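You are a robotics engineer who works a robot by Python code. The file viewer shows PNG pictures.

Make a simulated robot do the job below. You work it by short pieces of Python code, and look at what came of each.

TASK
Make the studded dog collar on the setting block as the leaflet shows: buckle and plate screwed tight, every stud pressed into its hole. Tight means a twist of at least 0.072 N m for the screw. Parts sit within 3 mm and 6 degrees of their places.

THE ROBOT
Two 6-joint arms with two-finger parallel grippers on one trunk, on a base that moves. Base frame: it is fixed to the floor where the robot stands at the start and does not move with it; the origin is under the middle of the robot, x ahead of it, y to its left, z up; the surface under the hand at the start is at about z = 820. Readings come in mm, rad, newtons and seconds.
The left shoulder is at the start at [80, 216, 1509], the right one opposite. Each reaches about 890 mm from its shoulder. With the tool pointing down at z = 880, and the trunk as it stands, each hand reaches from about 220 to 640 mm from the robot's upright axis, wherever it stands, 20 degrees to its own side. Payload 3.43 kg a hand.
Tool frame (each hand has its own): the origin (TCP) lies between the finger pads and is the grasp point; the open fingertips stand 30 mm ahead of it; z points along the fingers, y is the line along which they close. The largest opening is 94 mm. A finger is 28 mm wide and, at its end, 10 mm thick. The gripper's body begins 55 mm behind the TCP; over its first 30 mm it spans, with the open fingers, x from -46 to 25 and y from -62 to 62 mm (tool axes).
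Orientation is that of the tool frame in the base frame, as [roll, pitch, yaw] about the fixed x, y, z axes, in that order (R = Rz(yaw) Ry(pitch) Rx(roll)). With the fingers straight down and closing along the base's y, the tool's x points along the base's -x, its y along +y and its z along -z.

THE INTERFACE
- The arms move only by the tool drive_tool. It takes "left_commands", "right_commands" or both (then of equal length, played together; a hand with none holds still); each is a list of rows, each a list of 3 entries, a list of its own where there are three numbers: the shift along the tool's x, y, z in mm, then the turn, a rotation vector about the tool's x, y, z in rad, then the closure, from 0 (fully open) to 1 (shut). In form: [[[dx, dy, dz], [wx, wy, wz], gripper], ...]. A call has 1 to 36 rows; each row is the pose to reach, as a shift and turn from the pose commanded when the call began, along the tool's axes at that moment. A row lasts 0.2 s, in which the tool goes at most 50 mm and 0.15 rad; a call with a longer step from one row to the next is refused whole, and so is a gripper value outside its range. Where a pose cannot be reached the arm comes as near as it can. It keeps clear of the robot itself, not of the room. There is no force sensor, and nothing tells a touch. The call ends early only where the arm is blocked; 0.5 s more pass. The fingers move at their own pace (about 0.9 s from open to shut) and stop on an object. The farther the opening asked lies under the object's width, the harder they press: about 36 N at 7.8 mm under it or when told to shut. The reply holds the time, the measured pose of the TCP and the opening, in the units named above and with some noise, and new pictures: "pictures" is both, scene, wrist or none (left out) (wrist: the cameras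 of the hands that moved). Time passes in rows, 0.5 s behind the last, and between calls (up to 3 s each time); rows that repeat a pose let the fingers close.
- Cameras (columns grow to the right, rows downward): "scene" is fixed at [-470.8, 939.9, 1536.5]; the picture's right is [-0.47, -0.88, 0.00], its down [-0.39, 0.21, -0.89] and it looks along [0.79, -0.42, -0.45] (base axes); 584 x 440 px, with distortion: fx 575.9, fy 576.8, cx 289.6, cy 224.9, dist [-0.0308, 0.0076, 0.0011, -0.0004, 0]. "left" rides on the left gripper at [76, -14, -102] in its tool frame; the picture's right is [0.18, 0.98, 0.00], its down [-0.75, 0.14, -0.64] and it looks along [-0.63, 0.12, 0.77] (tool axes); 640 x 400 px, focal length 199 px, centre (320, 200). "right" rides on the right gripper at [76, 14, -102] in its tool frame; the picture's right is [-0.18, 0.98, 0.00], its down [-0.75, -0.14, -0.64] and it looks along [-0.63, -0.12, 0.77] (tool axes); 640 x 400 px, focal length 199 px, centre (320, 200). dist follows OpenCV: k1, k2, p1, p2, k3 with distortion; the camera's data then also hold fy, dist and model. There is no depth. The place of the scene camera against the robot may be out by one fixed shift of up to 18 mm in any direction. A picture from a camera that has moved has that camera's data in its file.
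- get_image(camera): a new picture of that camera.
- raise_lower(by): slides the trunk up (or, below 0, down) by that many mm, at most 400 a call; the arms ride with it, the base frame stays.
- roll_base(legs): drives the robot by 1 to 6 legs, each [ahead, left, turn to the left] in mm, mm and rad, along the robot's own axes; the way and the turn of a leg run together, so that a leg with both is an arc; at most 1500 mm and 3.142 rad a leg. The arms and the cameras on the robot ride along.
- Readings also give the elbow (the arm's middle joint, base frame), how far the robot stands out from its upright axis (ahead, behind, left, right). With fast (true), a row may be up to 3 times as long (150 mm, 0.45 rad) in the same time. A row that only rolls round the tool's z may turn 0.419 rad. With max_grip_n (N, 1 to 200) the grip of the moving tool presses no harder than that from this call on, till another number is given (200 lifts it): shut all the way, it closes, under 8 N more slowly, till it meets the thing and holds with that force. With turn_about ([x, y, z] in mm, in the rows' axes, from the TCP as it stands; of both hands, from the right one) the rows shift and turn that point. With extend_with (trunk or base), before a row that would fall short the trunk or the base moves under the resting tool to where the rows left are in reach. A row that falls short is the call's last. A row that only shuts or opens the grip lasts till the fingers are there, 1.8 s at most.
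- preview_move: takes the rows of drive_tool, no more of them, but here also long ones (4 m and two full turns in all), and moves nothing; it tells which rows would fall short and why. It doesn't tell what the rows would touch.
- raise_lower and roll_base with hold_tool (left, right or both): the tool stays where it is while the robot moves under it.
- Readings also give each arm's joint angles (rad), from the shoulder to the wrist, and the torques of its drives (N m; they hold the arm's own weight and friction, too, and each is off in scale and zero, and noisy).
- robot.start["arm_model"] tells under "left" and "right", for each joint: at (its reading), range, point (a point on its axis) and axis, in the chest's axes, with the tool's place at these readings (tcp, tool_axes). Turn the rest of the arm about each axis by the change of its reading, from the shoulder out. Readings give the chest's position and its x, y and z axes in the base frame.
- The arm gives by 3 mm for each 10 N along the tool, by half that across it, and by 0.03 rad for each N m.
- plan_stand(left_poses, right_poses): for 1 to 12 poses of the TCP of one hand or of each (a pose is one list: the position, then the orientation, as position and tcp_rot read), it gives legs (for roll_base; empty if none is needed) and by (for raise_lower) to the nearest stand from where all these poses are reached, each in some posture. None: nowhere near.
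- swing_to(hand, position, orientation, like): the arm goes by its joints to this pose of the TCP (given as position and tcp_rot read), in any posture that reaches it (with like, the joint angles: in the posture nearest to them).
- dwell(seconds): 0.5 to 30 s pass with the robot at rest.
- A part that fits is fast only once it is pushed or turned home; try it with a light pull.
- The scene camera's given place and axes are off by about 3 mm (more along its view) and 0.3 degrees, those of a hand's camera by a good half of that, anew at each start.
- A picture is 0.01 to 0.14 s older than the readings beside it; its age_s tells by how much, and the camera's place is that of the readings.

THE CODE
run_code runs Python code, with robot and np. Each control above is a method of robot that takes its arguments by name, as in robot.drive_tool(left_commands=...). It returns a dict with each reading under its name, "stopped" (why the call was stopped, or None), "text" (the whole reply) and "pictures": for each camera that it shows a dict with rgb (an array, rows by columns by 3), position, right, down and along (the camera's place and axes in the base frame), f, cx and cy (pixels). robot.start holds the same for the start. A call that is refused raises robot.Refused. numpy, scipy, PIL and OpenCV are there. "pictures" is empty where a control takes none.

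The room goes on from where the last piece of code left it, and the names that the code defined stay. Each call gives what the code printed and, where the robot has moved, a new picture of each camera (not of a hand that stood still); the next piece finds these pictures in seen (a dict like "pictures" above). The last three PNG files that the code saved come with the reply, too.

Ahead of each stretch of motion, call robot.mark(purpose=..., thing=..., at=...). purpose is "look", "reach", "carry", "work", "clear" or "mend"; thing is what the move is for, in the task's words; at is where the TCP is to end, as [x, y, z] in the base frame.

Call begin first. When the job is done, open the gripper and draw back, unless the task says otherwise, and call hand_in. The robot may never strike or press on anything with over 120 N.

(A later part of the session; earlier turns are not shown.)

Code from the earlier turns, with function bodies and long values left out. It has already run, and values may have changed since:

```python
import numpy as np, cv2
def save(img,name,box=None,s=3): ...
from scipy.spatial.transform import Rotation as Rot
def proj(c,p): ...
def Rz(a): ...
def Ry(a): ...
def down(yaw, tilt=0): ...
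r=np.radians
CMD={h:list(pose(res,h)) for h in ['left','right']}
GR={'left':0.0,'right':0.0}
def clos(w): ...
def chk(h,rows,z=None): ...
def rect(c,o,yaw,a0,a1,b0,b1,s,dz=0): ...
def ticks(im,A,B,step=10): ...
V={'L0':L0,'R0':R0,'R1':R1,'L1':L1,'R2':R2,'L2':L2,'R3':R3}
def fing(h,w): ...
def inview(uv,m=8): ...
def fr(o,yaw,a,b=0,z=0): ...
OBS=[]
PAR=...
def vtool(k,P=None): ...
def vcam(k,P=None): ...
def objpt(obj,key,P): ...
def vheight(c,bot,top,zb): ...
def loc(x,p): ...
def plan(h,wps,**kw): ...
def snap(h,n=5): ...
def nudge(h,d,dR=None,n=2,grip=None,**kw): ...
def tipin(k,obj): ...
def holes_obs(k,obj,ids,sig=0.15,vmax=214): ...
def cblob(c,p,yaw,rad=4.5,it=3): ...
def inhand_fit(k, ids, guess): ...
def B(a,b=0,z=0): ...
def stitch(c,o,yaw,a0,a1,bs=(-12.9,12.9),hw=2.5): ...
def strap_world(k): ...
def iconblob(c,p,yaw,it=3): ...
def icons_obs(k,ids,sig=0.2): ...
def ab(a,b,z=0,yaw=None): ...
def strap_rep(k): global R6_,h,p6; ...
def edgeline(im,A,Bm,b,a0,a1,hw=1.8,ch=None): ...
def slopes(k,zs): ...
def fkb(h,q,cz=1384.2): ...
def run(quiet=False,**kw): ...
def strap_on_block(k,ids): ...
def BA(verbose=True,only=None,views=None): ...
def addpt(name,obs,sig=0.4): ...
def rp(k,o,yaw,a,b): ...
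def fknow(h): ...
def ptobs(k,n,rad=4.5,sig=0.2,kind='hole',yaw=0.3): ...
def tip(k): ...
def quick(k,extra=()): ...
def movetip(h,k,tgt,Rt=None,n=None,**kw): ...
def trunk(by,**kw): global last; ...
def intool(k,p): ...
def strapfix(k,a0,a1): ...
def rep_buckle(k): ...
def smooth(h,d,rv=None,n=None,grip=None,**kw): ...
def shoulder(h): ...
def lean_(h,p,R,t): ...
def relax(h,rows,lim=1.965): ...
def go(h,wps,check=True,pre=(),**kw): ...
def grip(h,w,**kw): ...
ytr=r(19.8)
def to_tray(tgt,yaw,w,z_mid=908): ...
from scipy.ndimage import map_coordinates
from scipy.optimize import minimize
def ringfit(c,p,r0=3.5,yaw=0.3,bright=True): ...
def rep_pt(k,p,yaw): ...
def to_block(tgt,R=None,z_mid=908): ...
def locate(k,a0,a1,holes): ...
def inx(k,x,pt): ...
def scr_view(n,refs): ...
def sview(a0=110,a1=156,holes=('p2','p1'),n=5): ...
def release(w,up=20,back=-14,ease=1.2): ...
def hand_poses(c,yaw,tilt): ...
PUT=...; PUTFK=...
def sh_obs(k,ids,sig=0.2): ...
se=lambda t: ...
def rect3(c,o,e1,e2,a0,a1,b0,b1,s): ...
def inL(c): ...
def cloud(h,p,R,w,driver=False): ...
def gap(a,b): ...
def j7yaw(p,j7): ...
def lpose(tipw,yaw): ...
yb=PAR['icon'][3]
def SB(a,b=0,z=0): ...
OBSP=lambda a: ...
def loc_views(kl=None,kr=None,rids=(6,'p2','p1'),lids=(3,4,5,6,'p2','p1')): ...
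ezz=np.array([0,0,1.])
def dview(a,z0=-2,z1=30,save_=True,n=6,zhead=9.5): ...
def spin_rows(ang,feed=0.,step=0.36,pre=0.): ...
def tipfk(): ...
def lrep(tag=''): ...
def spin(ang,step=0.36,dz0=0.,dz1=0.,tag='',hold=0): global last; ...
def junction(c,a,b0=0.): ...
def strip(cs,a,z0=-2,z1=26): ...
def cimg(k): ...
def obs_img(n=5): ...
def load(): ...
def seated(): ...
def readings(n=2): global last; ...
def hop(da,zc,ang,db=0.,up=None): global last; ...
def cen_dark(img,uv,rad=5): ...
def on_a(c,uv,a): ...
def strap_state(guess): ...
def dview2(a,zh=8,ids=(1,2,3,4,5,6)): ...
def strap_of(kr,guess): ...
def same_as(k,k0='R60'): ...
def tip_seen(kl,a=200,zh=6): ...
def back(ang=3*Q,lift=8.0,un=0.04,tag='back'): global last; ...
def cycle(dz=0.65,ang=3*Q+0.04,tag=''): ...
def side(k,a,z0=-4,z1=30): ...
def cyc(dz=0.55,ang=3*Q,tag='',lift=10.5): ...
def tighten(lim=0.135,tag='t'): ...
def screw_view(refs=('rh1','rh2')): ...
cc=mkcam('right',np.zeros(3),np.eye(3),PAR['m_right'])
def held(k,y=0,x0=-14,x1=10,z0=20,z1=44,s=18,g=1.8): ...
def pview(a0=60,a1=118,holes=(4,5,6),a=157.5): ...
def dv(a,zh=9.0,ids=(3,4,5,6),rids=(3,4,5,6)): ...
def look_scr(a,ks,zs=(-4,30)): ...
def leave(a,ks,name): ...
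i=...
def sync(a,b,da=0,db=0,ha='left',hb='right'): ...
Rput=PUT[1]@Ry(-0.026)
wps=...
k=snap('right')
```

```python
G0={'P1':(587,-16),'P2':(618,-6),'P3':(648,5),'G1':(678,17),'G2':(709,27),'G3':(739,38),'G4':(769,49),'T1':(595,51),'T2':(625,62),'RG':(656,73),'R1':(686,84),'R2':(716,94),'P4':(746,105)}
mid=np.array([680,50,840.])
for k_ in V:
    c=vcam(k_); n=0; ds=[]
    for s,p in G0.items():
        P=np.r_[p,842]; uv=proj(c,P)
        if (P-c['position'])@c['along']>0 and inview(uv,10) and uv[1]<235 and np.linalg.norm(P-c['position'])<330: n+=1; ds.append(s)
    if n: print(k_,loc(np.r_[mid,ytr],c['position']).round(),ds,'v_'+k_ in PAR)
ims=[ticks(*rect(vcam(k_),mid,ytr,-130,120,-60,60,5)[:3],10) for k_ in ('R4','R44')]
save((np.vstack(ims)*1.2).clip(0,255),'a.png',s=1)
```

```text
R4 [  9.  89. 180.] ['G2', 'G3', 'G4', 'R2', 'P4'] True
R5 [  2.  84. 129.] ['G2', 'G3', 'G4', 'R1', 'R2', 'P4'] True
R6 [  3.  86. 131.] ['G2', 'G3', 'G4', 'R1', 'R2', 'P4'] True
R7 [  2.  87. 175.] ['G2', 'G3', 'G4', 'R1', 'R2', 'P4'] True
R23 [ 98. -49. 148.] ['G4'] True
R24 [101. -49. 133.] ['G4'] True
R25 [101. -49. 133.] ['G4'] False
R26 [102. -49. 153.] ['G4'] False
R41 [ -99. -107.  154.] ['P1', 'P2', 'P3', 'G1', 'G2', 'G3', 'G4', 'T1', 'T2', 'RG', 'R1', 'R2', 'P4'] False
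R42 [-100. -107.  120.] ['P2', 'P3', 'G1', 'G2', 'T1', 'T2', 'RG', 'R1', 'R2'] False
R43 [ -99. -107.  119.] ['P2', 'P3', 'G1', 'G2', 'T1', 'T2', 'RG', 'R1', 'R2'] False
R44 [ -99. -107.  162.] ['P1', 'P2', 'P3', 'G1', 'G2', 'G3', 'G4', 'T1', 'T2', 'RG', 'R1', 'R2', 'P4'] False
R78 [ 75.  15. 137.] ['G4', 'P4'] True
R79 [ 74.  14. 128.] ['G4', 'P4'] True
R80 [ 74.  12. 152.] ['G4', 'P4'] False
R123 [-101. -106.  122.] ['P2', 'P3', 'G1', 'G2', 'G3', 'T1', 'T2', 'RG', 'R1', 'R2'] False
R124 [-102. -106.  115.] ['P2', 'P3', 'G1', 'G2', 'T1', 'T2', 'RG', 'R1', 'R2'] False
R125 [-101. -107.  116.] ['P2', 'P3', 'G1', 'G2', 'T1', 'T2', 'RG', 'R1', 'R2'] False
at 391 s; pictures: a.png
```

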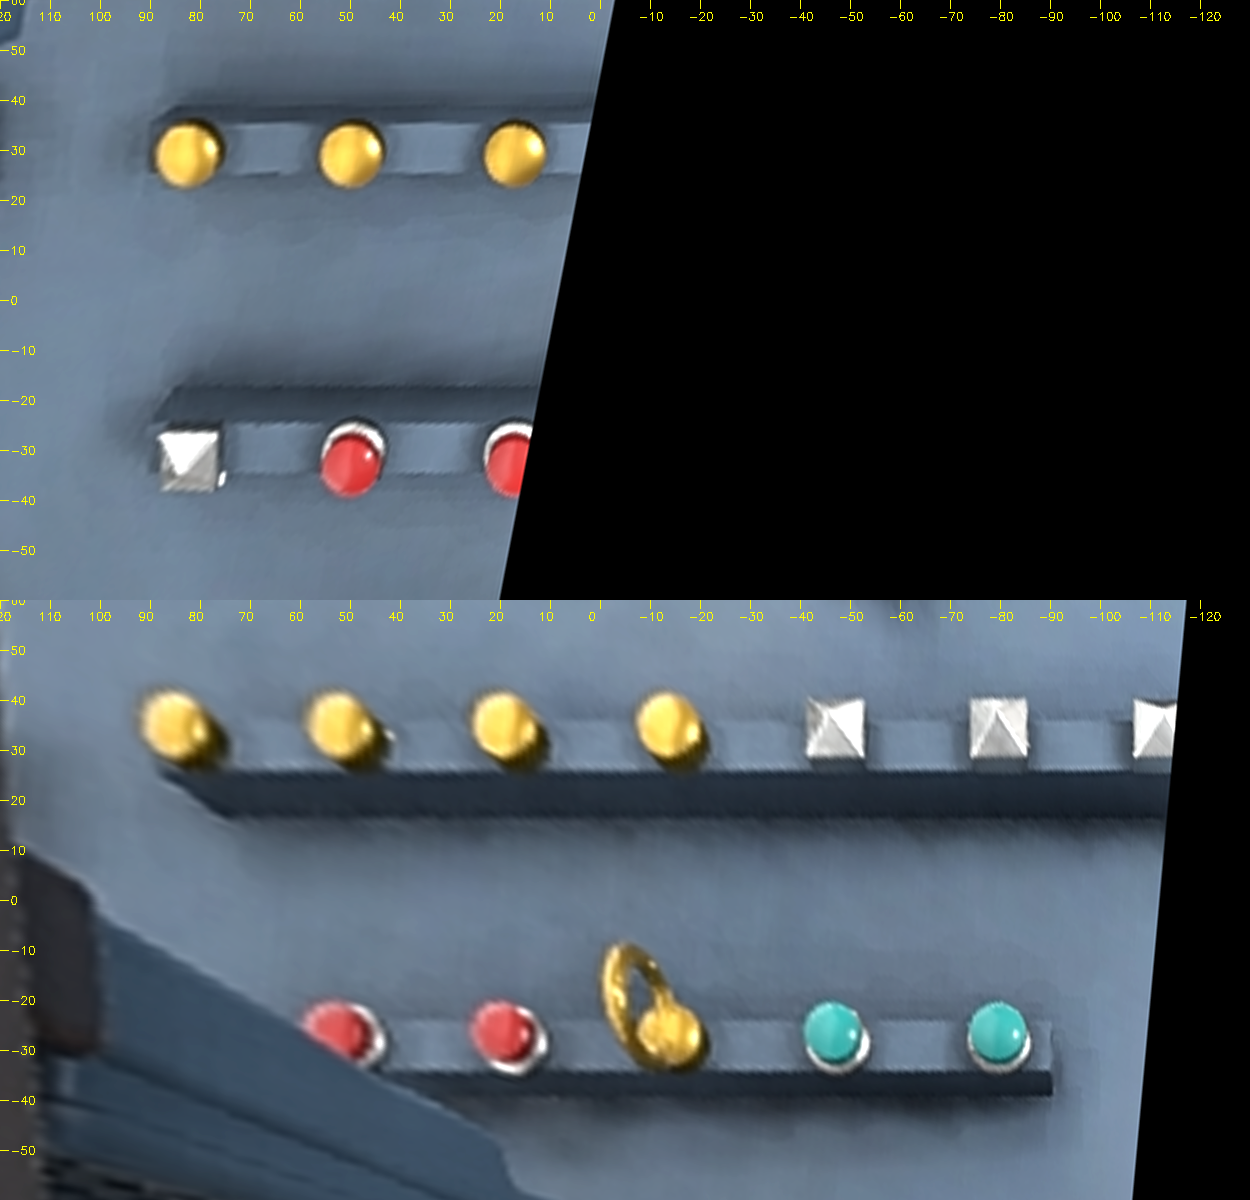

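```python
XR=np.r_[mid,ytr]
def tile(k_,P,h=11,s=14,g=1.1): return ticks(*(lambda o:((o[0]*g).clip(0,255),o[1],o[2]))(rect(vcam(k_),P,ytr,-h,h,-h,h,s)),2)
PP4=fr(mid,ytr,82,-29.5,2.5); PG4=fr(mid,ytr,82,31,2.5)
row1=np.hstack([tile(k_,PP4) for k_ in ('R4','R5','R78','R79')]); row2=np.hstack([tile(k_,PG4) for k_ in ('R5','R24','R78','R79')])
PP2=fr(mid,ytr,-81,31,2.5); PT=fr(mid,ytr,-81,-29.5,2.5)
row3=np.hstack([tile(k_,P_) for k_,P_ in (('R44',PP2),('R125',PP2),('R44',PT),('R125',PT))])
save(np.vstack([row1,row2,row3]),'a.png',s=1.15)
for k_,P_ in (('R4',PP4),('R5',PP4),('R78',PP4),('R79',PP4),('R5',PG4),('R24',PG4),('R78',PG4),('R44',PP2),('R125',PP2),('R125',PT)):
    e=loc(np.r_[P_,ytr],vcam(k_)['position']); print(k_,(e[:2]/e[2]).round(2))
```

```text
R4 [-0.41  0.66]
R5 [-0.63  0.9 ]
R78 [-0.06  0.33]
R79 [-0.06  0.35]
R5 [-0.63  0.42]
R24 [ 0.15 -0.61]
R78 [-0.06 -0.12]
R44 [-0.11 -0.86]
R125 [-0.18 -1.22]
R125 [-0.18 -0.68]
at 391 s; pictures: a.png
```

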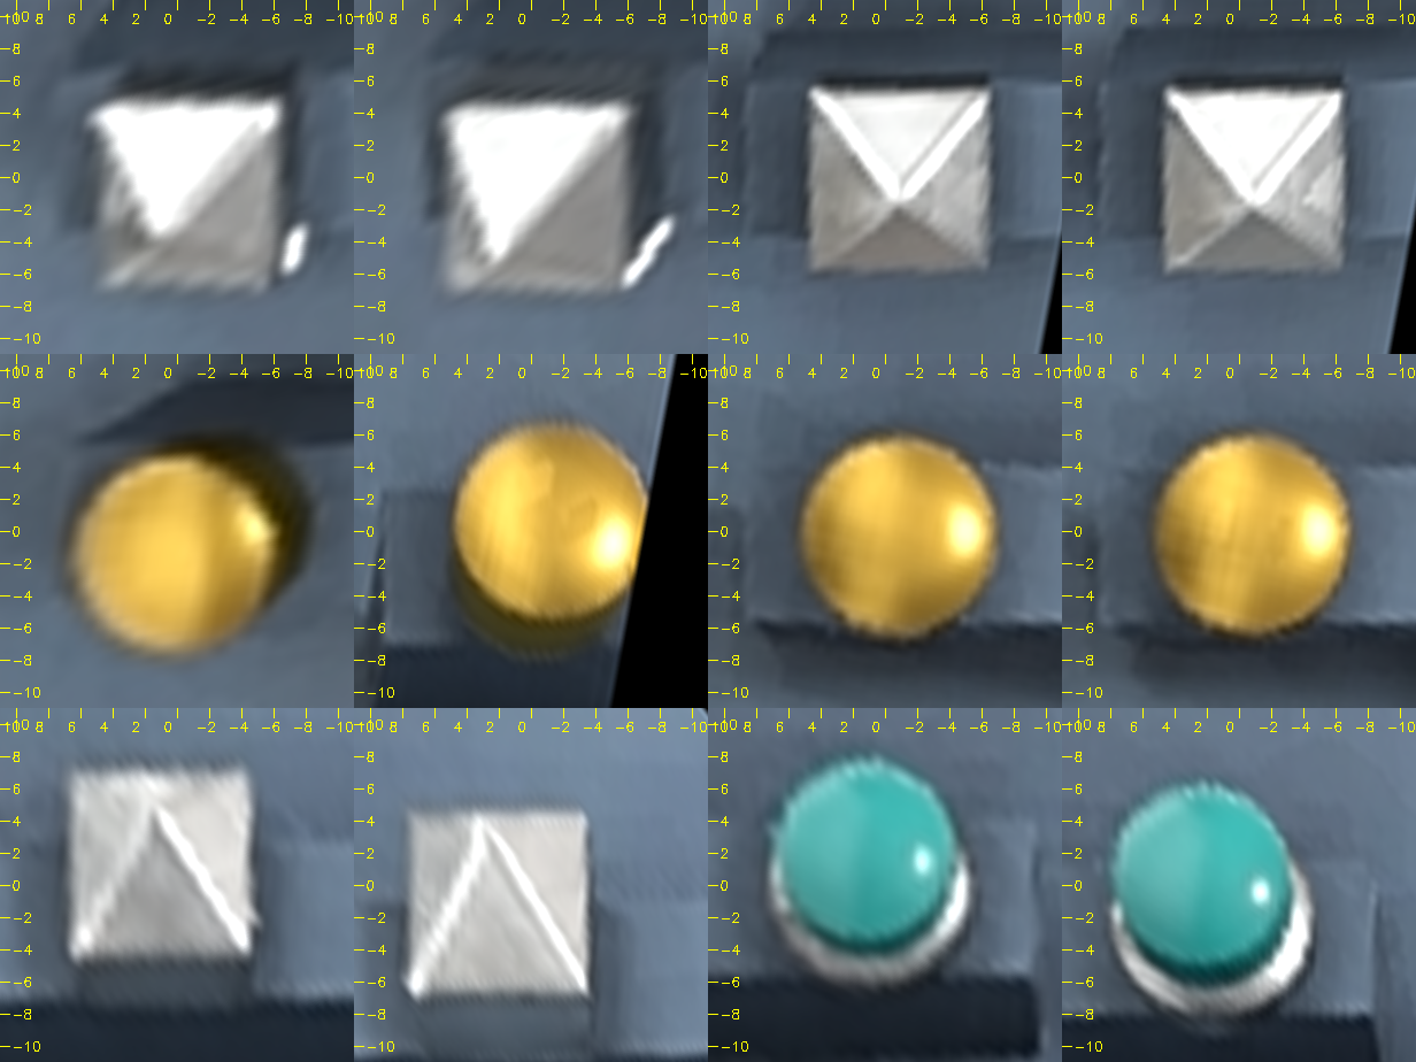

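```python
ZR=839.7
RK1=lambda i: fr(np.r_[mid[:2],ZR],ytr,81.15-32.2*(6-i),30.45)   # i=0..6
RK2=lambda i: fr(np.r_[mid[:2],ZR],ytr,81.0-32.2*(5-i),-29.2)    # i=0..5
ST={'P1':RK1(0),'P2':RK1(1),'P3':RK1(2),'G1':RK1(3),'G2':RK1(4),'G3':RK1(5),'G4':RK1(6),'T1':RK2(0),'T2':RK2(1),'RG':RK2(2),'R1':RK2(3),'R2':RK2(4),'P4':RK2(5)}
def facing(k_,P,h=12,s=14,g=1.2,up=3):
    c=vcam(k_); d=P+[0,0,up]-c['position']; d/=np.linalg.norm(d); e1=np.cross(ezz,d); e1/=np.linalg.norm(e1); e2=np.cross(d,e1)
    im,A,Bm,_=rect3(c,P,e1,e2,-h,h,-h+up,h+up,s); return ticks((im*g).clip(0,255),A,Bm,2),np.degrees(np.arcsin(-d[2]))
o=[facing(k_,ST[s]) for k_,s in (('R125','G1'),('R125','G2'),('R125','R1'),('R5','R2'))]; o2=[facing(k_,ST[s]) for k_,s in (('R5','G4'),('R5','P4'),('R125','T2'),('R125','P3'))]
print([x[1] for x in o+o2])
save(np.vstack([np.hstack([x[0] for x in o]),np.hstack([x[0] for x in o2])]),'a.png',s=1)
for cz in (1425,1385):
    print(cz,[ (s,)+tuple(float(v) for v in chk('right',[(ST[s]+[0,0,31],down(ytr),0)],cz)[0][i] .__class__ and chk('right',[(ST[s]+[0,0,31],down(ytr),0)],cz)[0]) for s in ()] )
    for s in ('P1','G1','G4','P4','T1'): print(' ',s,[float(v) for v in chk('right',[(ST[s]+[0,0,31],down(ytr),0)],cz)[0]])
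    for a in (107,54,0,-107): print(' ',a,[float(v) for v in chk('right',[(SB(a,0,22),down(yb),0)],cz)[0]])
    print('  mid',[float(v) for v in chk('right',[((620,280,905),down(r(58)),0)],cz)[0]])
```

```text
[np.float64(34.902606128119736), np.float64(31.96503155232517), np.float64(38.685851987481435), np.float64(45.862896301798465), np.float64(52.82203919634875), np.float64(42.43620675719248), np.float64(50.15486798100139), np.float64(37.459873500549534)]
1425 []
  P1 [0.0, -1.73, -0.83, 1.83]
  G1 [0.0, -1.71, -0.65, 1.61]
  G4 [0.0, -1.63, -0.52, 1.29]
  P4 [0.0, -1.66, -0.41, 1.41]
  T1 [0.0, -1.73, -0.62, 1.87]
  107 [0.0, -1.52, -0.56, 1.0]
  54 [0.0, -1.61, -0.62, 1.24]
  0 [0.0, -1.67, -0.69, 1.43]
  -107 [0.0, -1.73, -0.88, 1.7]
  mid [0.0, -1.84, -0.58, 1.84]
1385 []
  P1 [0.0, -1.86, -0.83, 1.95]
  G1 [0.0, -1.83, -0.65, 1.73]
  G4 [0.0, -1.75, -0.52, 1.42]
  P4 [0.0, -1.79, -0.41, 1.53]
  T1 [0.0, -1.86, -0.62, 1.99]
  107 [0.0, -1.66, -0.56, 1.15]
  54 [0.0, -1.74, -0.62, 1.37]
  0 [0.0, -1.8, -0.69, 1.55]
  -107 [0.0, -1.85, -0.88, 1.82]
  mid [0.0, -1.96, -0.58, 1.94]
at 391 s; pictures: a.png
```

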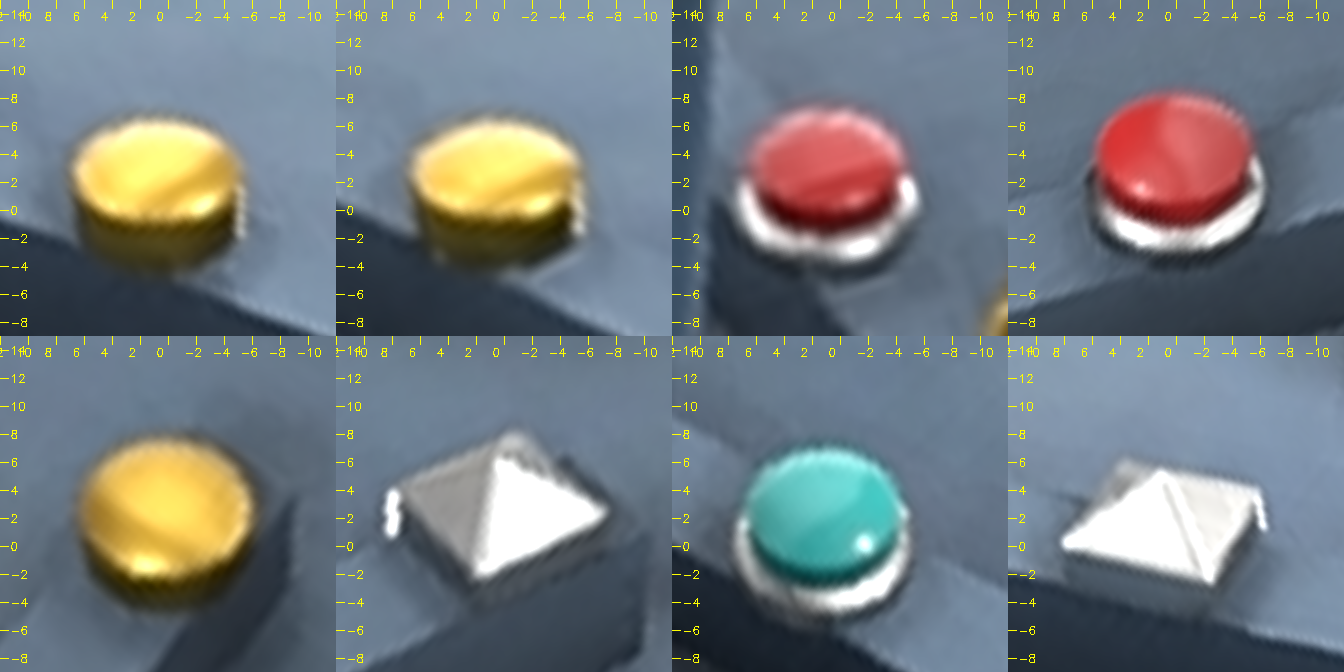

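```python
from scipy.spatial import ConvexHull
th_=np.linspace(0,2*np.pi,48,endpoint=False); circ=lambda rr,z:np.c_[rr*np.cos(th_),rr*np.sin(th_),np.full(48,z)]
sq=lambda h,z:np.array([[h,h,z],[h,-h,z],[-h,-h,z],[-h,h,z]])
SH={'G':np.vstack([circ(6.05,0),circ(6.05,3.9),circ(4.2,5.0),circ(2,5.6)]),
    'P':np.vstack([sq(5.5,0),sq(5.5,3.3),[[0,0,7.6]]]),
    'T':np.vstack([circ(6.45,0),circ(6.45,2.0),circ(5.5,4.3),circ(3.6,5.5),circ(1.5,6.0)])}
SH['R']=SH['T']
def outline(c,P,yaw,kind,n=72):
    uv=proj(c,P+SH[kind]@Rz(yaw).T); h=uv[ConvexHull(uv).vertices]; h=np.vstack([h,h[:1]]); s=np.r_[0,np.cumsum(np.linalg.norm(np.diff(h,axis=0),axis=1))]
    t=(np.arange(n)+.5)/n*s[-1]; f=lambda t:np.c_[np.interp(t%s[-1],s,h[:,0]),np.interp(t%s[-1],s,h[:,1])]
    p=f(t); d=f(t+0.4)-f(t-0.4); d/=np.linalg.norm(d,axis=1)[:,None]; return p,np.c_[d[:,1],-d[:,0]]
def samp(im,uv): return np.stack([map_coordinates(im[...,i],[uv[:,1],uv[:,0]],order=1,mode='nearest') for i in range(3)],1)
def studfit(c,P,yaw,kind,rng=3.0,mask=None):
    im=np.log(np.asarray(c['rgb']).astype(float)+12)
    def f(x):
        p,nn=outline(c,fr(P,yaw,x[0],x[1]),yaw,kind); d=samp(im,p+0.8*nn)-samp(im,p-0.8*nn); m=d.mean(1,keepdims=True)
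        v=np.sqrt(np.sum((d-m)**2,1)*6+m[:,0]**2+1e-3)**0.7
        if mask is not None: v=v*mask(p)
        return -v.mean()
    g=np.arange(-rng,rng+.01,0.5); best=min((f((a,b)),a,b) for a in g for b in g)
    s=minimize(f,best[1:],method='Nelder-Mead',options=dict(initial_simplex=np.array(best[1:])+np.vstack([np.zeros(2),np.eye(2)*.25]),xatol=0.01))
    return fr(P,yaw,*s.x)
def overlay(c,P,yaw,kind,h=19,s=10,g=1.3):
    u,v=proj(c,P+[0,0,2.5]); u0,v0=int(u)-h,int(v)-h; M=np.array([[s,0,-u0*s],[0,s,-v0*s]],float)
    im=cv2.warpAffine((np.asarray(c['rgb']).astype(np.float32)*g).clip(0,255),M,(2*h*s,2*h*s),flags=cv2.INTER_CUBIC).clip(0,255).astype(np.uint8)
    for p in outline(c,P,yaw,kind,40)[0]: cv2.circle(im,(int(round((p[0]-u0)*s)),int(round((p[1]-v0)*s))),1,(255,0,255),-1)
    return im
ims=[]
for k_,names in (('R78',['G4','P4']),('R5',['G2','G3','G4','R2','P4']),('R44',['P2','P3','G1','G2','G3','G4','T1','T2','R1']),('R41',['P2','P3','G1','G2','G3','G4','T1','T2','R1'])):
    c=vcam(k_); out=[]
    for s in names:
        q=studfit(c,ST[s],ytr,s[0]); out.append((s,loc(np.r_[ST[s],ytr],q)[:2].round(2).tolist()))
        if k_!='R41' and len(ims)<12 and (k_,s) not in (('R5','G2'),('R5','G3'),('R44','G3'),('R44','G4')): ims.append(overlay(c,q,ytr,s[0],h=17))
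    print(k_,out)
save(np.vstack([np.hstack(ims[i:i+4]) for i in (0,4,8)]),'a.png',s=1)
```

```text
R78 [('G4', [0.05, 0.27]), ('P4', [0.14, -1.04])]
R5 [('G2', [0.42, -0.8]), ('G3', [0.66, -0.72]), ('G4', [1.02, -0.76]), ('R2', [0.86, -2.1]), ('P4', [0.06, -1.34])]
R44 [('P2', [-0.02, 1.3]), ('P3', [0.4, 0.96]), ('G1', [0.42, 2.27]), ('G2', [0.66, 2.18]), ('G3', [0.61, 2.21]), ('G4', [0.7, 2.08]), ('T1', [0.35, 1.14]), ('T2', [0.48, 1.09]), ('R1', [0.89, 1.03])]
R41 [('P2', [1.1, 1.09]), ('P3', [1.45, 0.76]), ('G1', [1.31, 2.05]), ('G2', [1.28, 2.12]), ('G3', [1.45, 2.01]), ('G4', [1.59, 1.92]), ('T1', [1.31, 1.19]), ('T2', [1.4, 1.09]), ('R1', [1.76, 0.93])]
at 391 s; pictures: a.png
```

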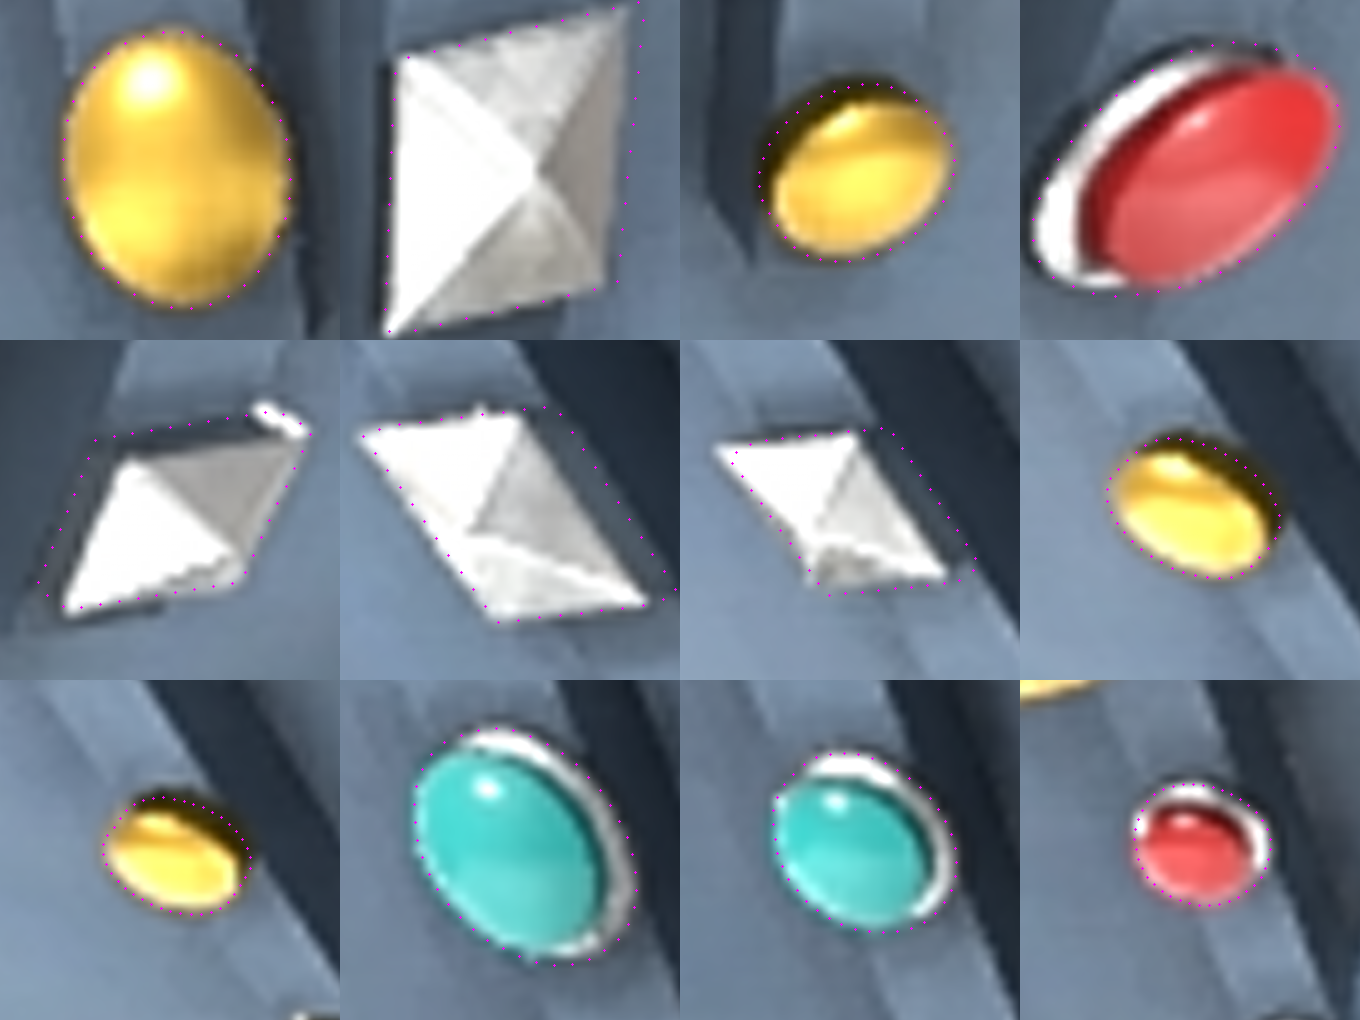

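```python
SH={'G':np.vstack([circ(6.0,3.9),circ(4.2,4.9),circ(2,5.5)]),
    'P':np.vstack([sq(5.5,3.3),[[0,0,7.6]]]),
    'T':np.vstack([circ(5.45,2.4),circ(5.45,4.3),circ(3.6,5.4),circ(1.5,5.9)])}
SH['R']=SH['T']
def chan(rgb,kind,bg='tray'):
    x=np.asarray(rgb).astype(float); R_,G_,B_=x[...,0],x[...,1],x[...,2]
    if kind=='G': return np.minimum(R_,170) if bg=='tray' else np.minimum(G_,140)
    if kind=='P': return np.minimum(R_,150) if bg=='tray' else np.minimum(B_,130)
    if kind=='T': return np.clip(G_-R_,0,90)
    if kind=='R': return np.clip(R_-G_,0,90) if bg=='tray' else np.clip(R_-G_,30,110)
def studfit(c,P,yaw,kind,rng=3.0,mask=None,bg='tray'):
    im=chan(c['rgb'],kind,bg); S=lambda uv:map_coordinates(im,[uv[:,1],uv[:,0]],order=3,mode='nearest',prefilter=False)
    def f(x):
        p,nn=outline(c,fr(P,yaw,x[0],x[1]),yaw,kind); nn=nn*np.sign(np.mean(np.sum(nn*(p-p.mean(0)),1)))
        v=S(p-0.8*nn)-S(p+0.8*nn)
        if mask is not None: v=v*mask(p)
        return -v.mean()
    g=np.arange(-rng,rng+.01,0.75); best=min((f((a,b)),a,b) for a in g for b in g)
    s=minimize(f,best[1:],method='Nelder-Mead',options=dict(initial_simplex=np.array(best[1:])+np.vstack([np.zeros(2),np.eye(2)*.25]),xatol=0.01))
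    return fr(P,yaw,*s.x)
ims=[]
for k_,names in (('R78',['G4','P4']),('R24',['G4']),('R5',['G2','G3','G4','R2','P4']),('R4',['G2','G3','G4','R2','P4']),('R44',['P2','P3','G1','G2','G3','G4','T1','T2','R1'])):
    c=vcam(k_); out=[]
    for s in names:
        q=studfit(c,ST[s],ytr,s[0]); out.append((s,loc(np.r_[ST[s],ytr],q)[:2].round(2).tolist()))
        if k_ not in ('R4','R24') and len(ims)<12 and (k_,s) not in (('R5','G2'),('R5','G3'),('R44','G3'),('R44','G4')): ims.append(overlay(c,q,ytr,s[0],h=17))
    print(k_,out)
save(np.vstack([np.hstack(ims[i:i+4]) for i in (0,4,8)]),'a.png',s=1)
```

```text
R78 [('G4', [-0.04, 0.2]), ('P4', [0.11, -0.21])]
R24 [('G4', [-0.29, 0.52])]
R5 [('G2', [0.26, -0.41]), ('G3', [0.23, -0.5]), ('G4', [0.31, -0.35]), ('R2', [0.56, -1.94]), ('P4', [0.3, -0.9])]
R4 [('G2', [0.18, -0.34]), ('G3', [0.19, -0.33]), ('G4', [0.08, -0.24]), ('R2', [0.3, -1.72]), ('P4', [0.14, -0.73])]
R44 [('P2', [-0.19, 1.5]), ('P3', [-0.33, 1.28]), ('G1', [-0.0, 1.34]), ('G2', [-0.1, 1.38]), ('G3', [-0.06, 1.27]), ('G4', [-0.06, 1.34]), ('T1', [0.13, 1.29]), ('T2', [0.35, 1.39]), ('R1', [0.67, 1.32])]
at 391 s; pictures: a.png
```

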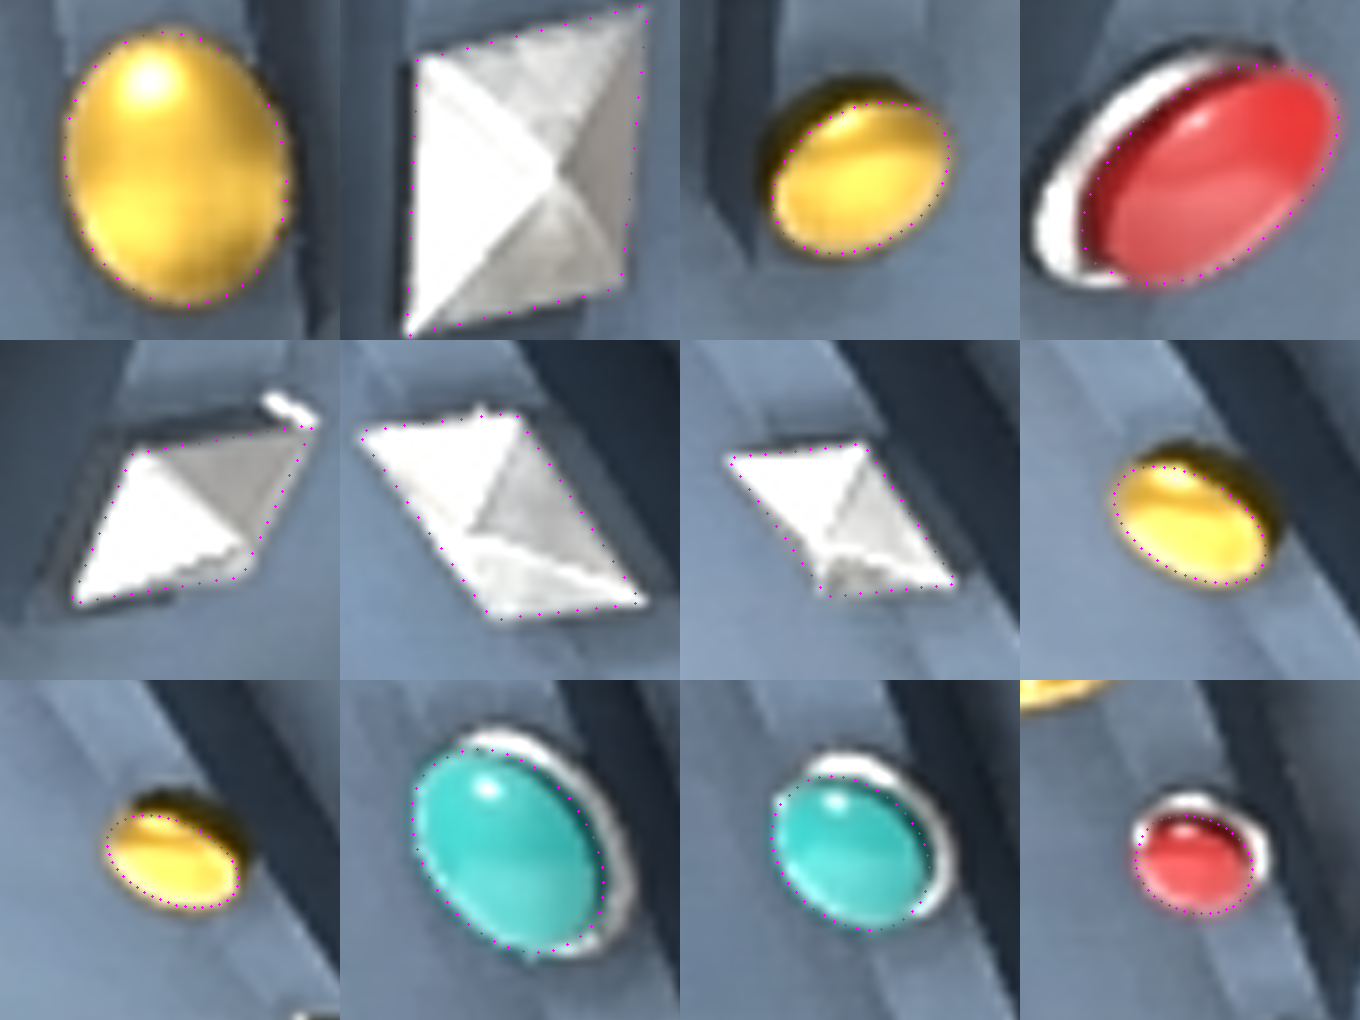

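```python
ZR=840.3
for s in ST: ST[s][2]=ZR
SH['T']=np.vstack([circ(5.45,3.0),circ(5.45,5.1),circ(3.6,6.2),circ(1.5,6.7)]); SH['R']=SH['T']
LEFT=set(ST)
OFFS=np.array([-1.3,1.8,0.9])
def rack_view(s,show=True):
    k=snap('right'); c=vcam(k); q=studfit(c,ST[s],ytr,s[0],rng=4.5)
    t,R=vtool(k); tf,Rf=fknow('right'); zc=0.5*(t[2]+tf[2]-0.3)
    st=R.T@(q-t); print(s,'stud in tool (camera z)',st,'fit-known',loc(np.r_[ST[s],ytr],q)[:2],'| fk tip height',tf[2]+30*Rf[2,2]-ZR,'camera',t[2]+30*R[2,2]-ZR)
    if show: save(np.hstack([overlay(c,q,ytr,s[0],h=30,s=8),cv2.resize((c['rgb'][0:240,200:440]*1.2).clip(0,255).astype(np.uint8),(480,480),interpolation=cv2.INTER_CUBIC)]),'a.png',s=1)
    return k,st
s='G1'; xo=-4.0
tgt=fr(ST[s],ytr,xo,0,30+4.0)-OFFS
robot.mark(purpose='reach',thing='gold stud',at=[float(x) for x in fr(ST[s],ytr,xo,0,31)])
p0=CMD['right'][0]
go('right',[(np.r_[p0[:2],906],None,None),(np.r_[tgt[:2]+[-3,8],906],down(ytr),clos(22)),(tgt,None,None)],blend=14)
k,st=rack_view(s)
```

```text
right fk [672.19  15.38 872.38] -cmd [-1.12  2.42 -1.02] read-fk [ 0.21  0.52 -1.28] rot [ 0.54 -0.23 -0.37] dq [ 0.3 -5.7  0.   3.7 10.3  3.   7.7] open 21.6 tq [-1.08, 14.72, 1.21, 7.57, -0.19, 0.28, -0.04] cz 1423.9 t 392.4
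R126 tool by camera [671.41  15.62 871.  ] off cmd [-1.91  2.66 -2.4 ] rot off [ 0.5  -0.22 -0.33]
G1 stud in tool (camera z) [-3.67 -1.77 30.71] fit-known [-0.42  0.56] | fk tip height 2.085146435298725 camera 0.7018603081887704
at 392 s; pictures: scene, right, a.png
```

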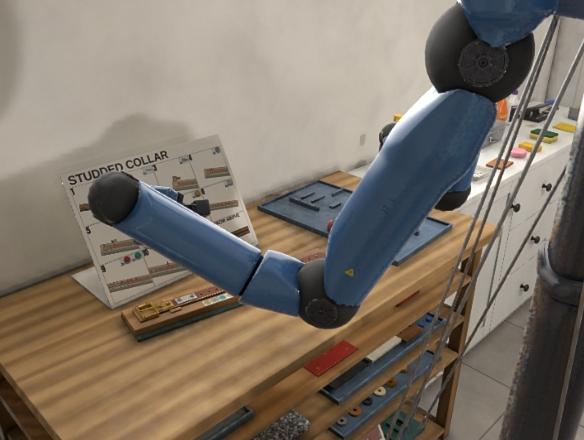

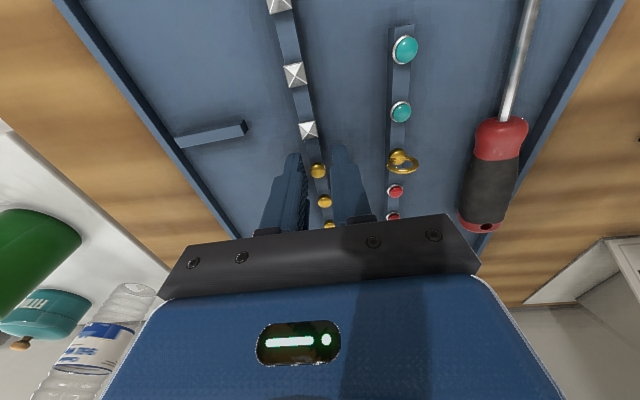

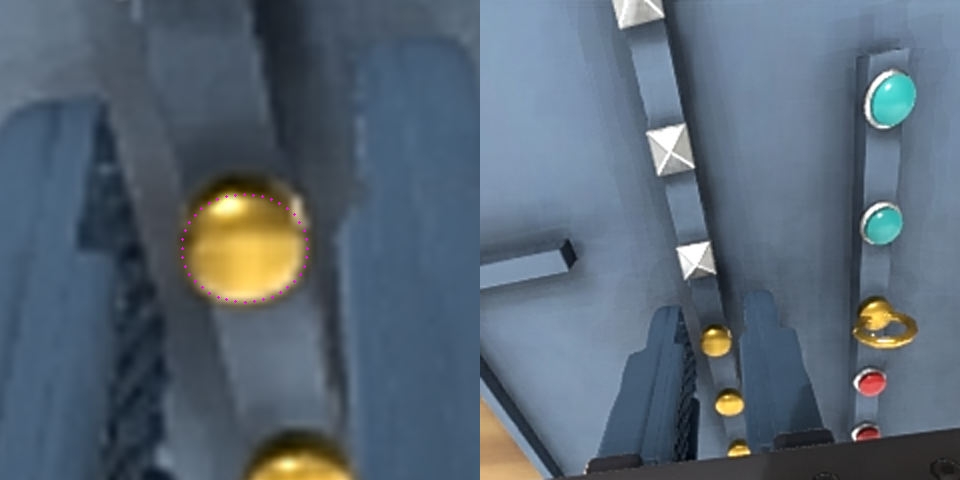

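```python
def occluded(k_,P):
    """is the line from the camera to P blocked by the own gripper?"""
    t,R=vtool(k_); p=R.T@(P-t); e=R.T@(vcam(k_)['position']-t); w=V[k_].get('open',94)
    for f in np.linspace(0,0.8,60):
        x=p+(e-p)*f
        if abs(x[0])<16 and w/2-0.5<abs(x[1])<w/2+20 and -55<x[2]<30: return True
        if -46<x[0]<30 and abs(x[1])<66 and -125<x[2]<-50: return True
    return False
def stud_obs(k_,names,sig=0.2,rng=3.0):
    c=vcam(k_); used=[]
    for s in names:
        if s=='RG': continue
        P=ST[s]+[0,0,4]; uv=proj(c,P)
        if not inview(uv,18) or (P-c['position'])@c['along']<20 or np.linalg.norm(P-c['position'])>260: continue
        if any(occluded(k_,fr(P,ytr,a,b)) for a,b in ((6,0),(-6,0),(0,5),(0,-5))): continue
        q=studfit(c,ST[s],ytr,s[0],rng); OBS.append((k_,'pt','s'+s,proj(c,q+[0,0,4]),sig)); used.append(s)
    return used
for s_ in ST:
    if s_!='RG': PAR['p_s'+s_]=ST[s_]+[0,0,4]
svs=['R4','R5','R6','R7','R24','R78','R79','R41','R44','R123','R126']
for k_ in svs: print(k_,stud_obs(k_,ST))
BA(0,only=['v_'+k_ for k_ in svs]+['p_s'+s_ for s_ in ST if s_!='RG' and sum(1 for o in OBS if o[1]=='pt' and o[2]=='s'+s_)>1],views=svs)
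for s_ in ST:
    if s_!='RG': print(s_,loc(np.r_[ST[s_],ytr],PAR['p_s'+s_]-[0,0,4]))
print({k_:PAR['v_'+k_][:3].round(2).tolist() for k_ in svs}); print(intool('R126',PAR['p_sG1']-[0,0,4]))
```

```text
R4 ['G2', 'G3', 'G4', 'R2', 'P4']
R5 ['G2', 'G3', 'G4', 'R2', 'P4']
R6 ['G2', 'G3', 'G4', 'R2', 'P4']
R7 ['G2', 'G3', 'G4', 'R1', 'R2', 'P4']
R24 []
R78 ['G4', 'P4']
R79 ['G4', 'P4']
R41 ['P2', 'P3', 'G1', 'G2', 'G3', 'T1', 'T2']
R44 ['P2', 'P3', 'G1', 'G2', 'G3', 'T1', 'T2', 'R1']
R123 ['P2', 'P3', 'G1', 'G2', 'T1', 'T2', 'R1']
R126 ['P2', 'P3', 'G1', 'T1', 'T2']
P1 [0. 0. 0.]
P2 [ 0.73  0.59 -0.21]
P3 [ 0.59  0.64 -0.49]
G1 [ 0.58  0.4  -0.1 ]
G2 [0.12 0.02 0.34]
G3 [-0.09 -0.05  0.29]
G4 [-0.29  0.07  0.3 ]
T1 [0.9  0.03 0.17]
T2 [0.76 0.09 0.25]
R1 [ 0.08 -0.22  0.67]
R2 [ 0.12 -0.88 -0.23]
P4 [-0.17 -0.18  0.17]
{'R4': [0.19, 0.23, -0.88], 'R5': [-0.06, -0.2, 0.32], 'R6': [0.39, -0.3, -0.12], 'R7': [-0.01, 0.43, -0.25], 'R24': [0.42, -0.4, 0.58], 'R78': [-0.6, -0.59, -0.08], 'R79': [-0.04, 0.22, 0.34], 'R41': [-0.24, 0.47, 0.29], 'R44': [0.72, 0.72, -0.14], 'R123': [0.35, 0.2, 0.07], 'R126': [0.42, 0.4, 0.54]}
[-4.13 -1.84 31.35]
at 392 s; pictures: none, as the robot has not moved
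```

```python
for i,s_ in enumerate(['P1','P2','P3','G1','G2','G3','G4']): ST[s_]=fr(np.r_[mid[:2],ZR],ytr,80.9-32*(6-i),30.45+0.11*(6-i))
for i,s_ in enumerate(['T1','T2','RG','R1','R2','P4']): ST[s_]=fr(np.r_[mid[:2],ZR],ytr,80.9-32*(5-i),-29.55+0.08*(5-i))
for s_ in ST: PAR['p_s'+s_]=ST[s_]+[0,0,4]
p0,R0_=CMD['right']; p1=p0+R0_@np.array([0,-1.5,0.])
run(right=[(p1,R0_,GR['right']),(p1,R0_,clos(0))])
kg=snap('right'); LEFT.discard(s); print(stud_obs(kg,LEFT)); quick(kg); SIN=intool(kg,ST[s]); print('stud in tool',SIN)
robot.mark(purpose='carry',thing='gold stud',at=[float(x) for x in SB(103.4,0,31)])
smooth('right',[0,0,24],n=3)
k=snap('right')
def held2(k_,z=27.4,s=16,g=1.4):
    c=dict(cc); c['rgb']=V[k_]['rgb']; im,A,Bm,Pw=rect3(c,[0,0,z],np.array([0,-1.,0]),np.array([1.,0,0]),-12,12,-16,18,s); return ticks((im*g).clip(0,255),A,Bm,2)
save(np.hstack([held2(k_) for k_ in ('R126',kg,k)]),'a.png',s=1.2)
```

```text
right fk [672.58  13.62 873.16] -cmd [-1.25  2.07 -0.24] read-fk [-1.58 -0.42 -1.96] rot [ 0.52 -0.29 -0.32] dq [ 1.3 -6.2  0.   6.8 10.3  1.4  5.7] open 10.5 tq [-1.25, 15.11, 1.66, 7.6, -0.05, 0.2, -0.08] cz 1423.8 t 393.3
R127 tool by camera [671.1   14.22 872.89] off cmd [-2.72  2.67 -0.51] rot off [ 0.43 -0.22 -0.24]
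['P2', 'T2', 'T1', 'P3']
stud in tool [-4.47  0.   32.14]
right fk [672.55  13.18 897.43] -cmd [-1.27  1.63  0.03] read-fk [-0.25  1.02 -0.63] rot [ 0.51 -0.29 -0.22] dq [ 2.3 -5.8  0.   7.2 10.3  0.6  3.7] open 10.5 tq [-0.38, 15.97, 1.07, 7.34, -0.03, 0.14, -0.13] cz 1423.8 t 394.3
R128 tool by camera [671.41  12.84 897.52] off cmd [-2.41  1.29  0.12] rot off [ 0.42 -0.17 -0.29]
at 394 s; pictures: scene, right, a.png
```

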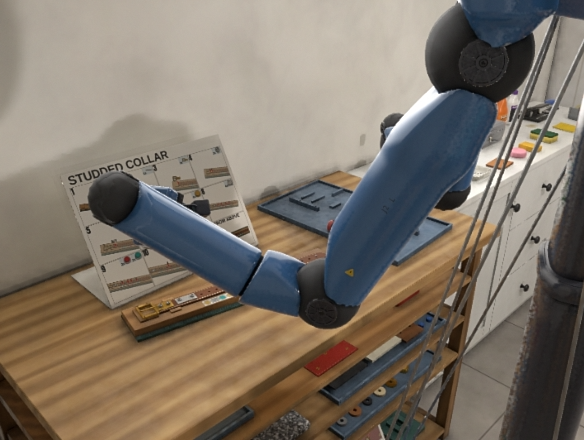

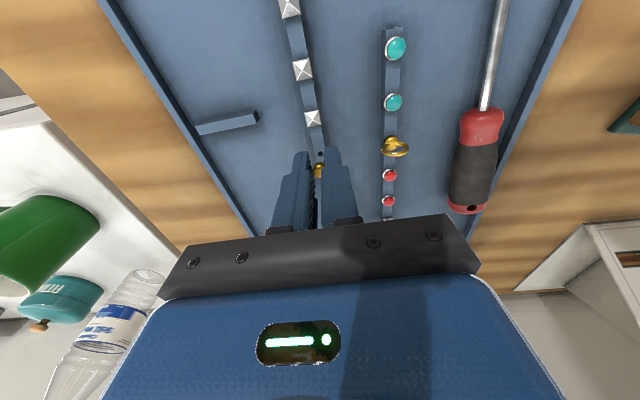

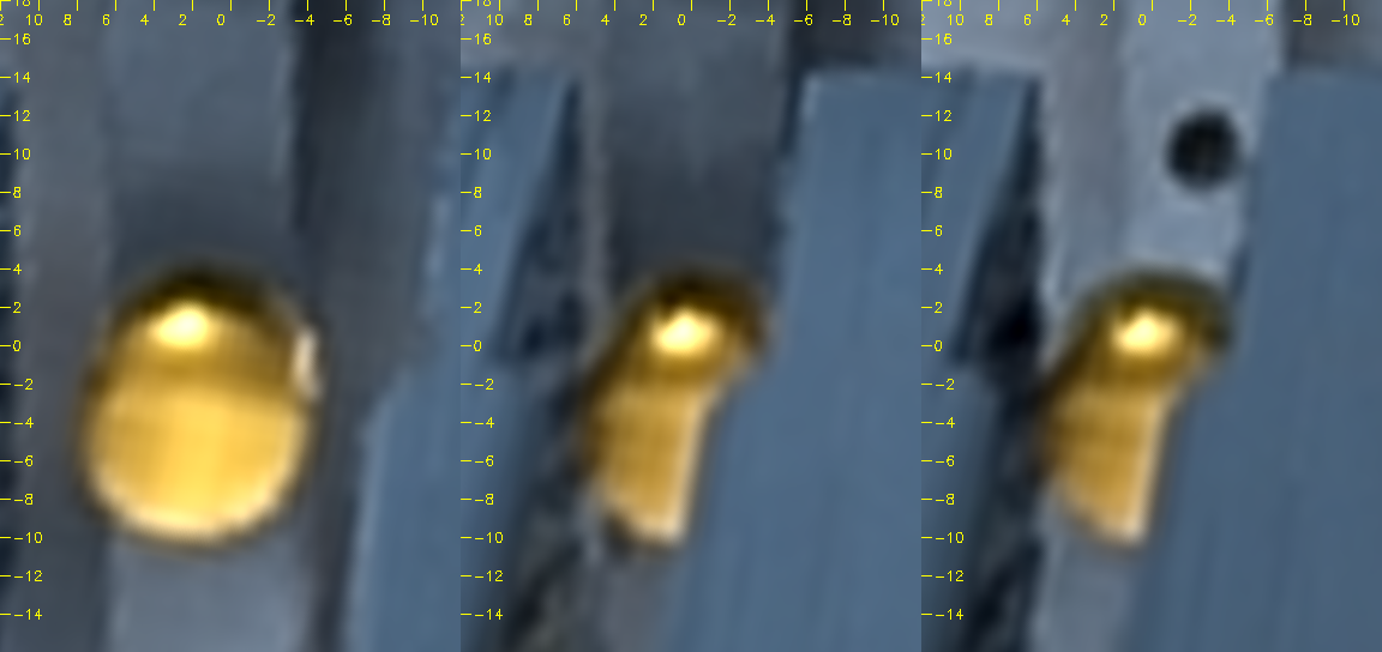

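```python
SIN=np.array([-4.6,-0.1,31.8]); OFFB3=np.array([-0.8,1.4,3.4])
def carry(i,h=8.5,R=None,zt=904):
    R=down(yb) if R is None else R
    tgt=SB(i*17.9,0,h)-R@SIN-OFFB3; p0=CMD['right'][0]; m=p0+(tgt-p0)*0.5
    wps=[(np.r_[p0[:2]+(tgt-p0)[:2]*0.06,zt],None,None),(np.r_[m[0]-8,m[1],zt+2],Rot.from_matrix([CMD['right'][1],R]).mean().as_matrix(),None),(np.r_[tgt[:2]+(p0-tgt)[:2]*0.06,max(zt,tgt[2]+12)],R,None),(tgt,R,None)]
    go('right',wps)
PLACED={}
def hview(i,holes=None,a0=None,a1=None):
    a=i*17.9; k=snap('right'); holes=[j for j in range(i-3,i) if j>=-6 and j not in PLACED] if holes is None else holes
    x=locate(k,a-62 if a0 is None else a0,a-14 if a1 is None else a1,holes); t=inx(k,x,SIN)-[a,0,0]; print('head underside off hole',t,'yaw',np.degrees(np.arctan2(-vtool(k)[1][1,0],-vtool(k)[1][0,0])-x[3]).round(2))
    save((ticks(*rect(vcam(k),fr(x[:3],x[3],a),x[3],-60,20,-18,18,14)[:3],4)*1.4).clip(0,255),'a.png',s=1); return k,x,t
carry(6)
k,x,t=hview(6)
```

```text
right fk [542.54 600.44 894.22] -cmd [-0.79  3.23  6.7 ] read-fk [ 0.46 -0.44 -0.92] rot [ 0.55 -0.09 -0.03] dq [ -3.   -0.    0.   21.1   2.9 -11.8   3.6] open 10.5 tq [-0.11, 23.35, 1.01, 7.5, -0.01, 0.05, -0.11] cz 1423.9 t 398.0
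R129 tool by camera [542.98 600.12 893.15] off cmd [-0.34  2.9   5.64] rot off [ 0.55 -0.1  -0.1 ]
R129 strap z 850.15 yaw 94.94 hole resid [[-0.07, 0.04], [-0.07, 0.05], [0.14, 0.0]]
head underside off hole [ 2.71 -0.01 11.25] yaw 0.15
at 398 s; pictures: scene, right, a.png
```

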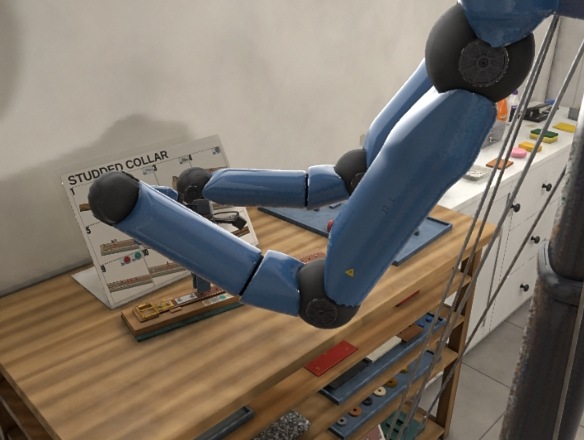

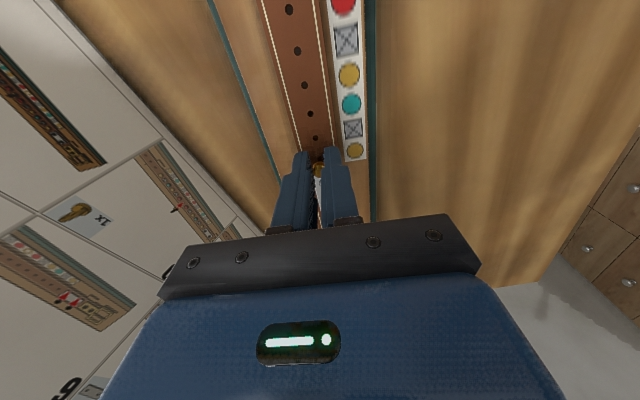

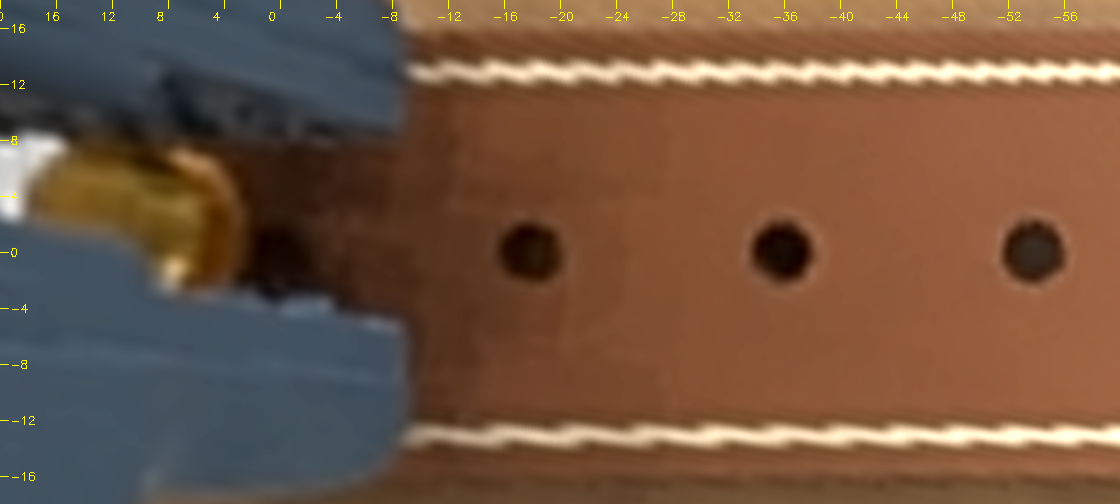

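```python
smooth('right',ab(-t[0],-t[1],7.3-t[2]),n=2)
k,x,t=hview(6)
```

```text
right fk [541.99 597.1  888.87] -cmd [-1.59  2.58  5.31] read-fk [ 1.01  0.4  -1.27] rot [ 0.5  -0.07 -0.03] dq [-3.8 -2.4  0.  20.6  2.9 -9.9  4.4] open 10.5 tq [0.02, 24.3, 1.62, 7.4, -0.11, 0.31, -0.11] cz 1423.9 t 398.8
R130 tool by camera [542.48 597.25 887.9 ] off cmd [-1.1   2.73  4.33] rot off [ 0.51 -0.13 -0.06]
R130 strap z 850.20 yaw 94.99 hole resid [[-0.31, -0.0], [-0.37, 0.01], [0.68, 0.2]]
head underside off hole [-0.66 -1.24  5.94] yaw 0.13
at 399 s; pictures: scene, right, a.png
```

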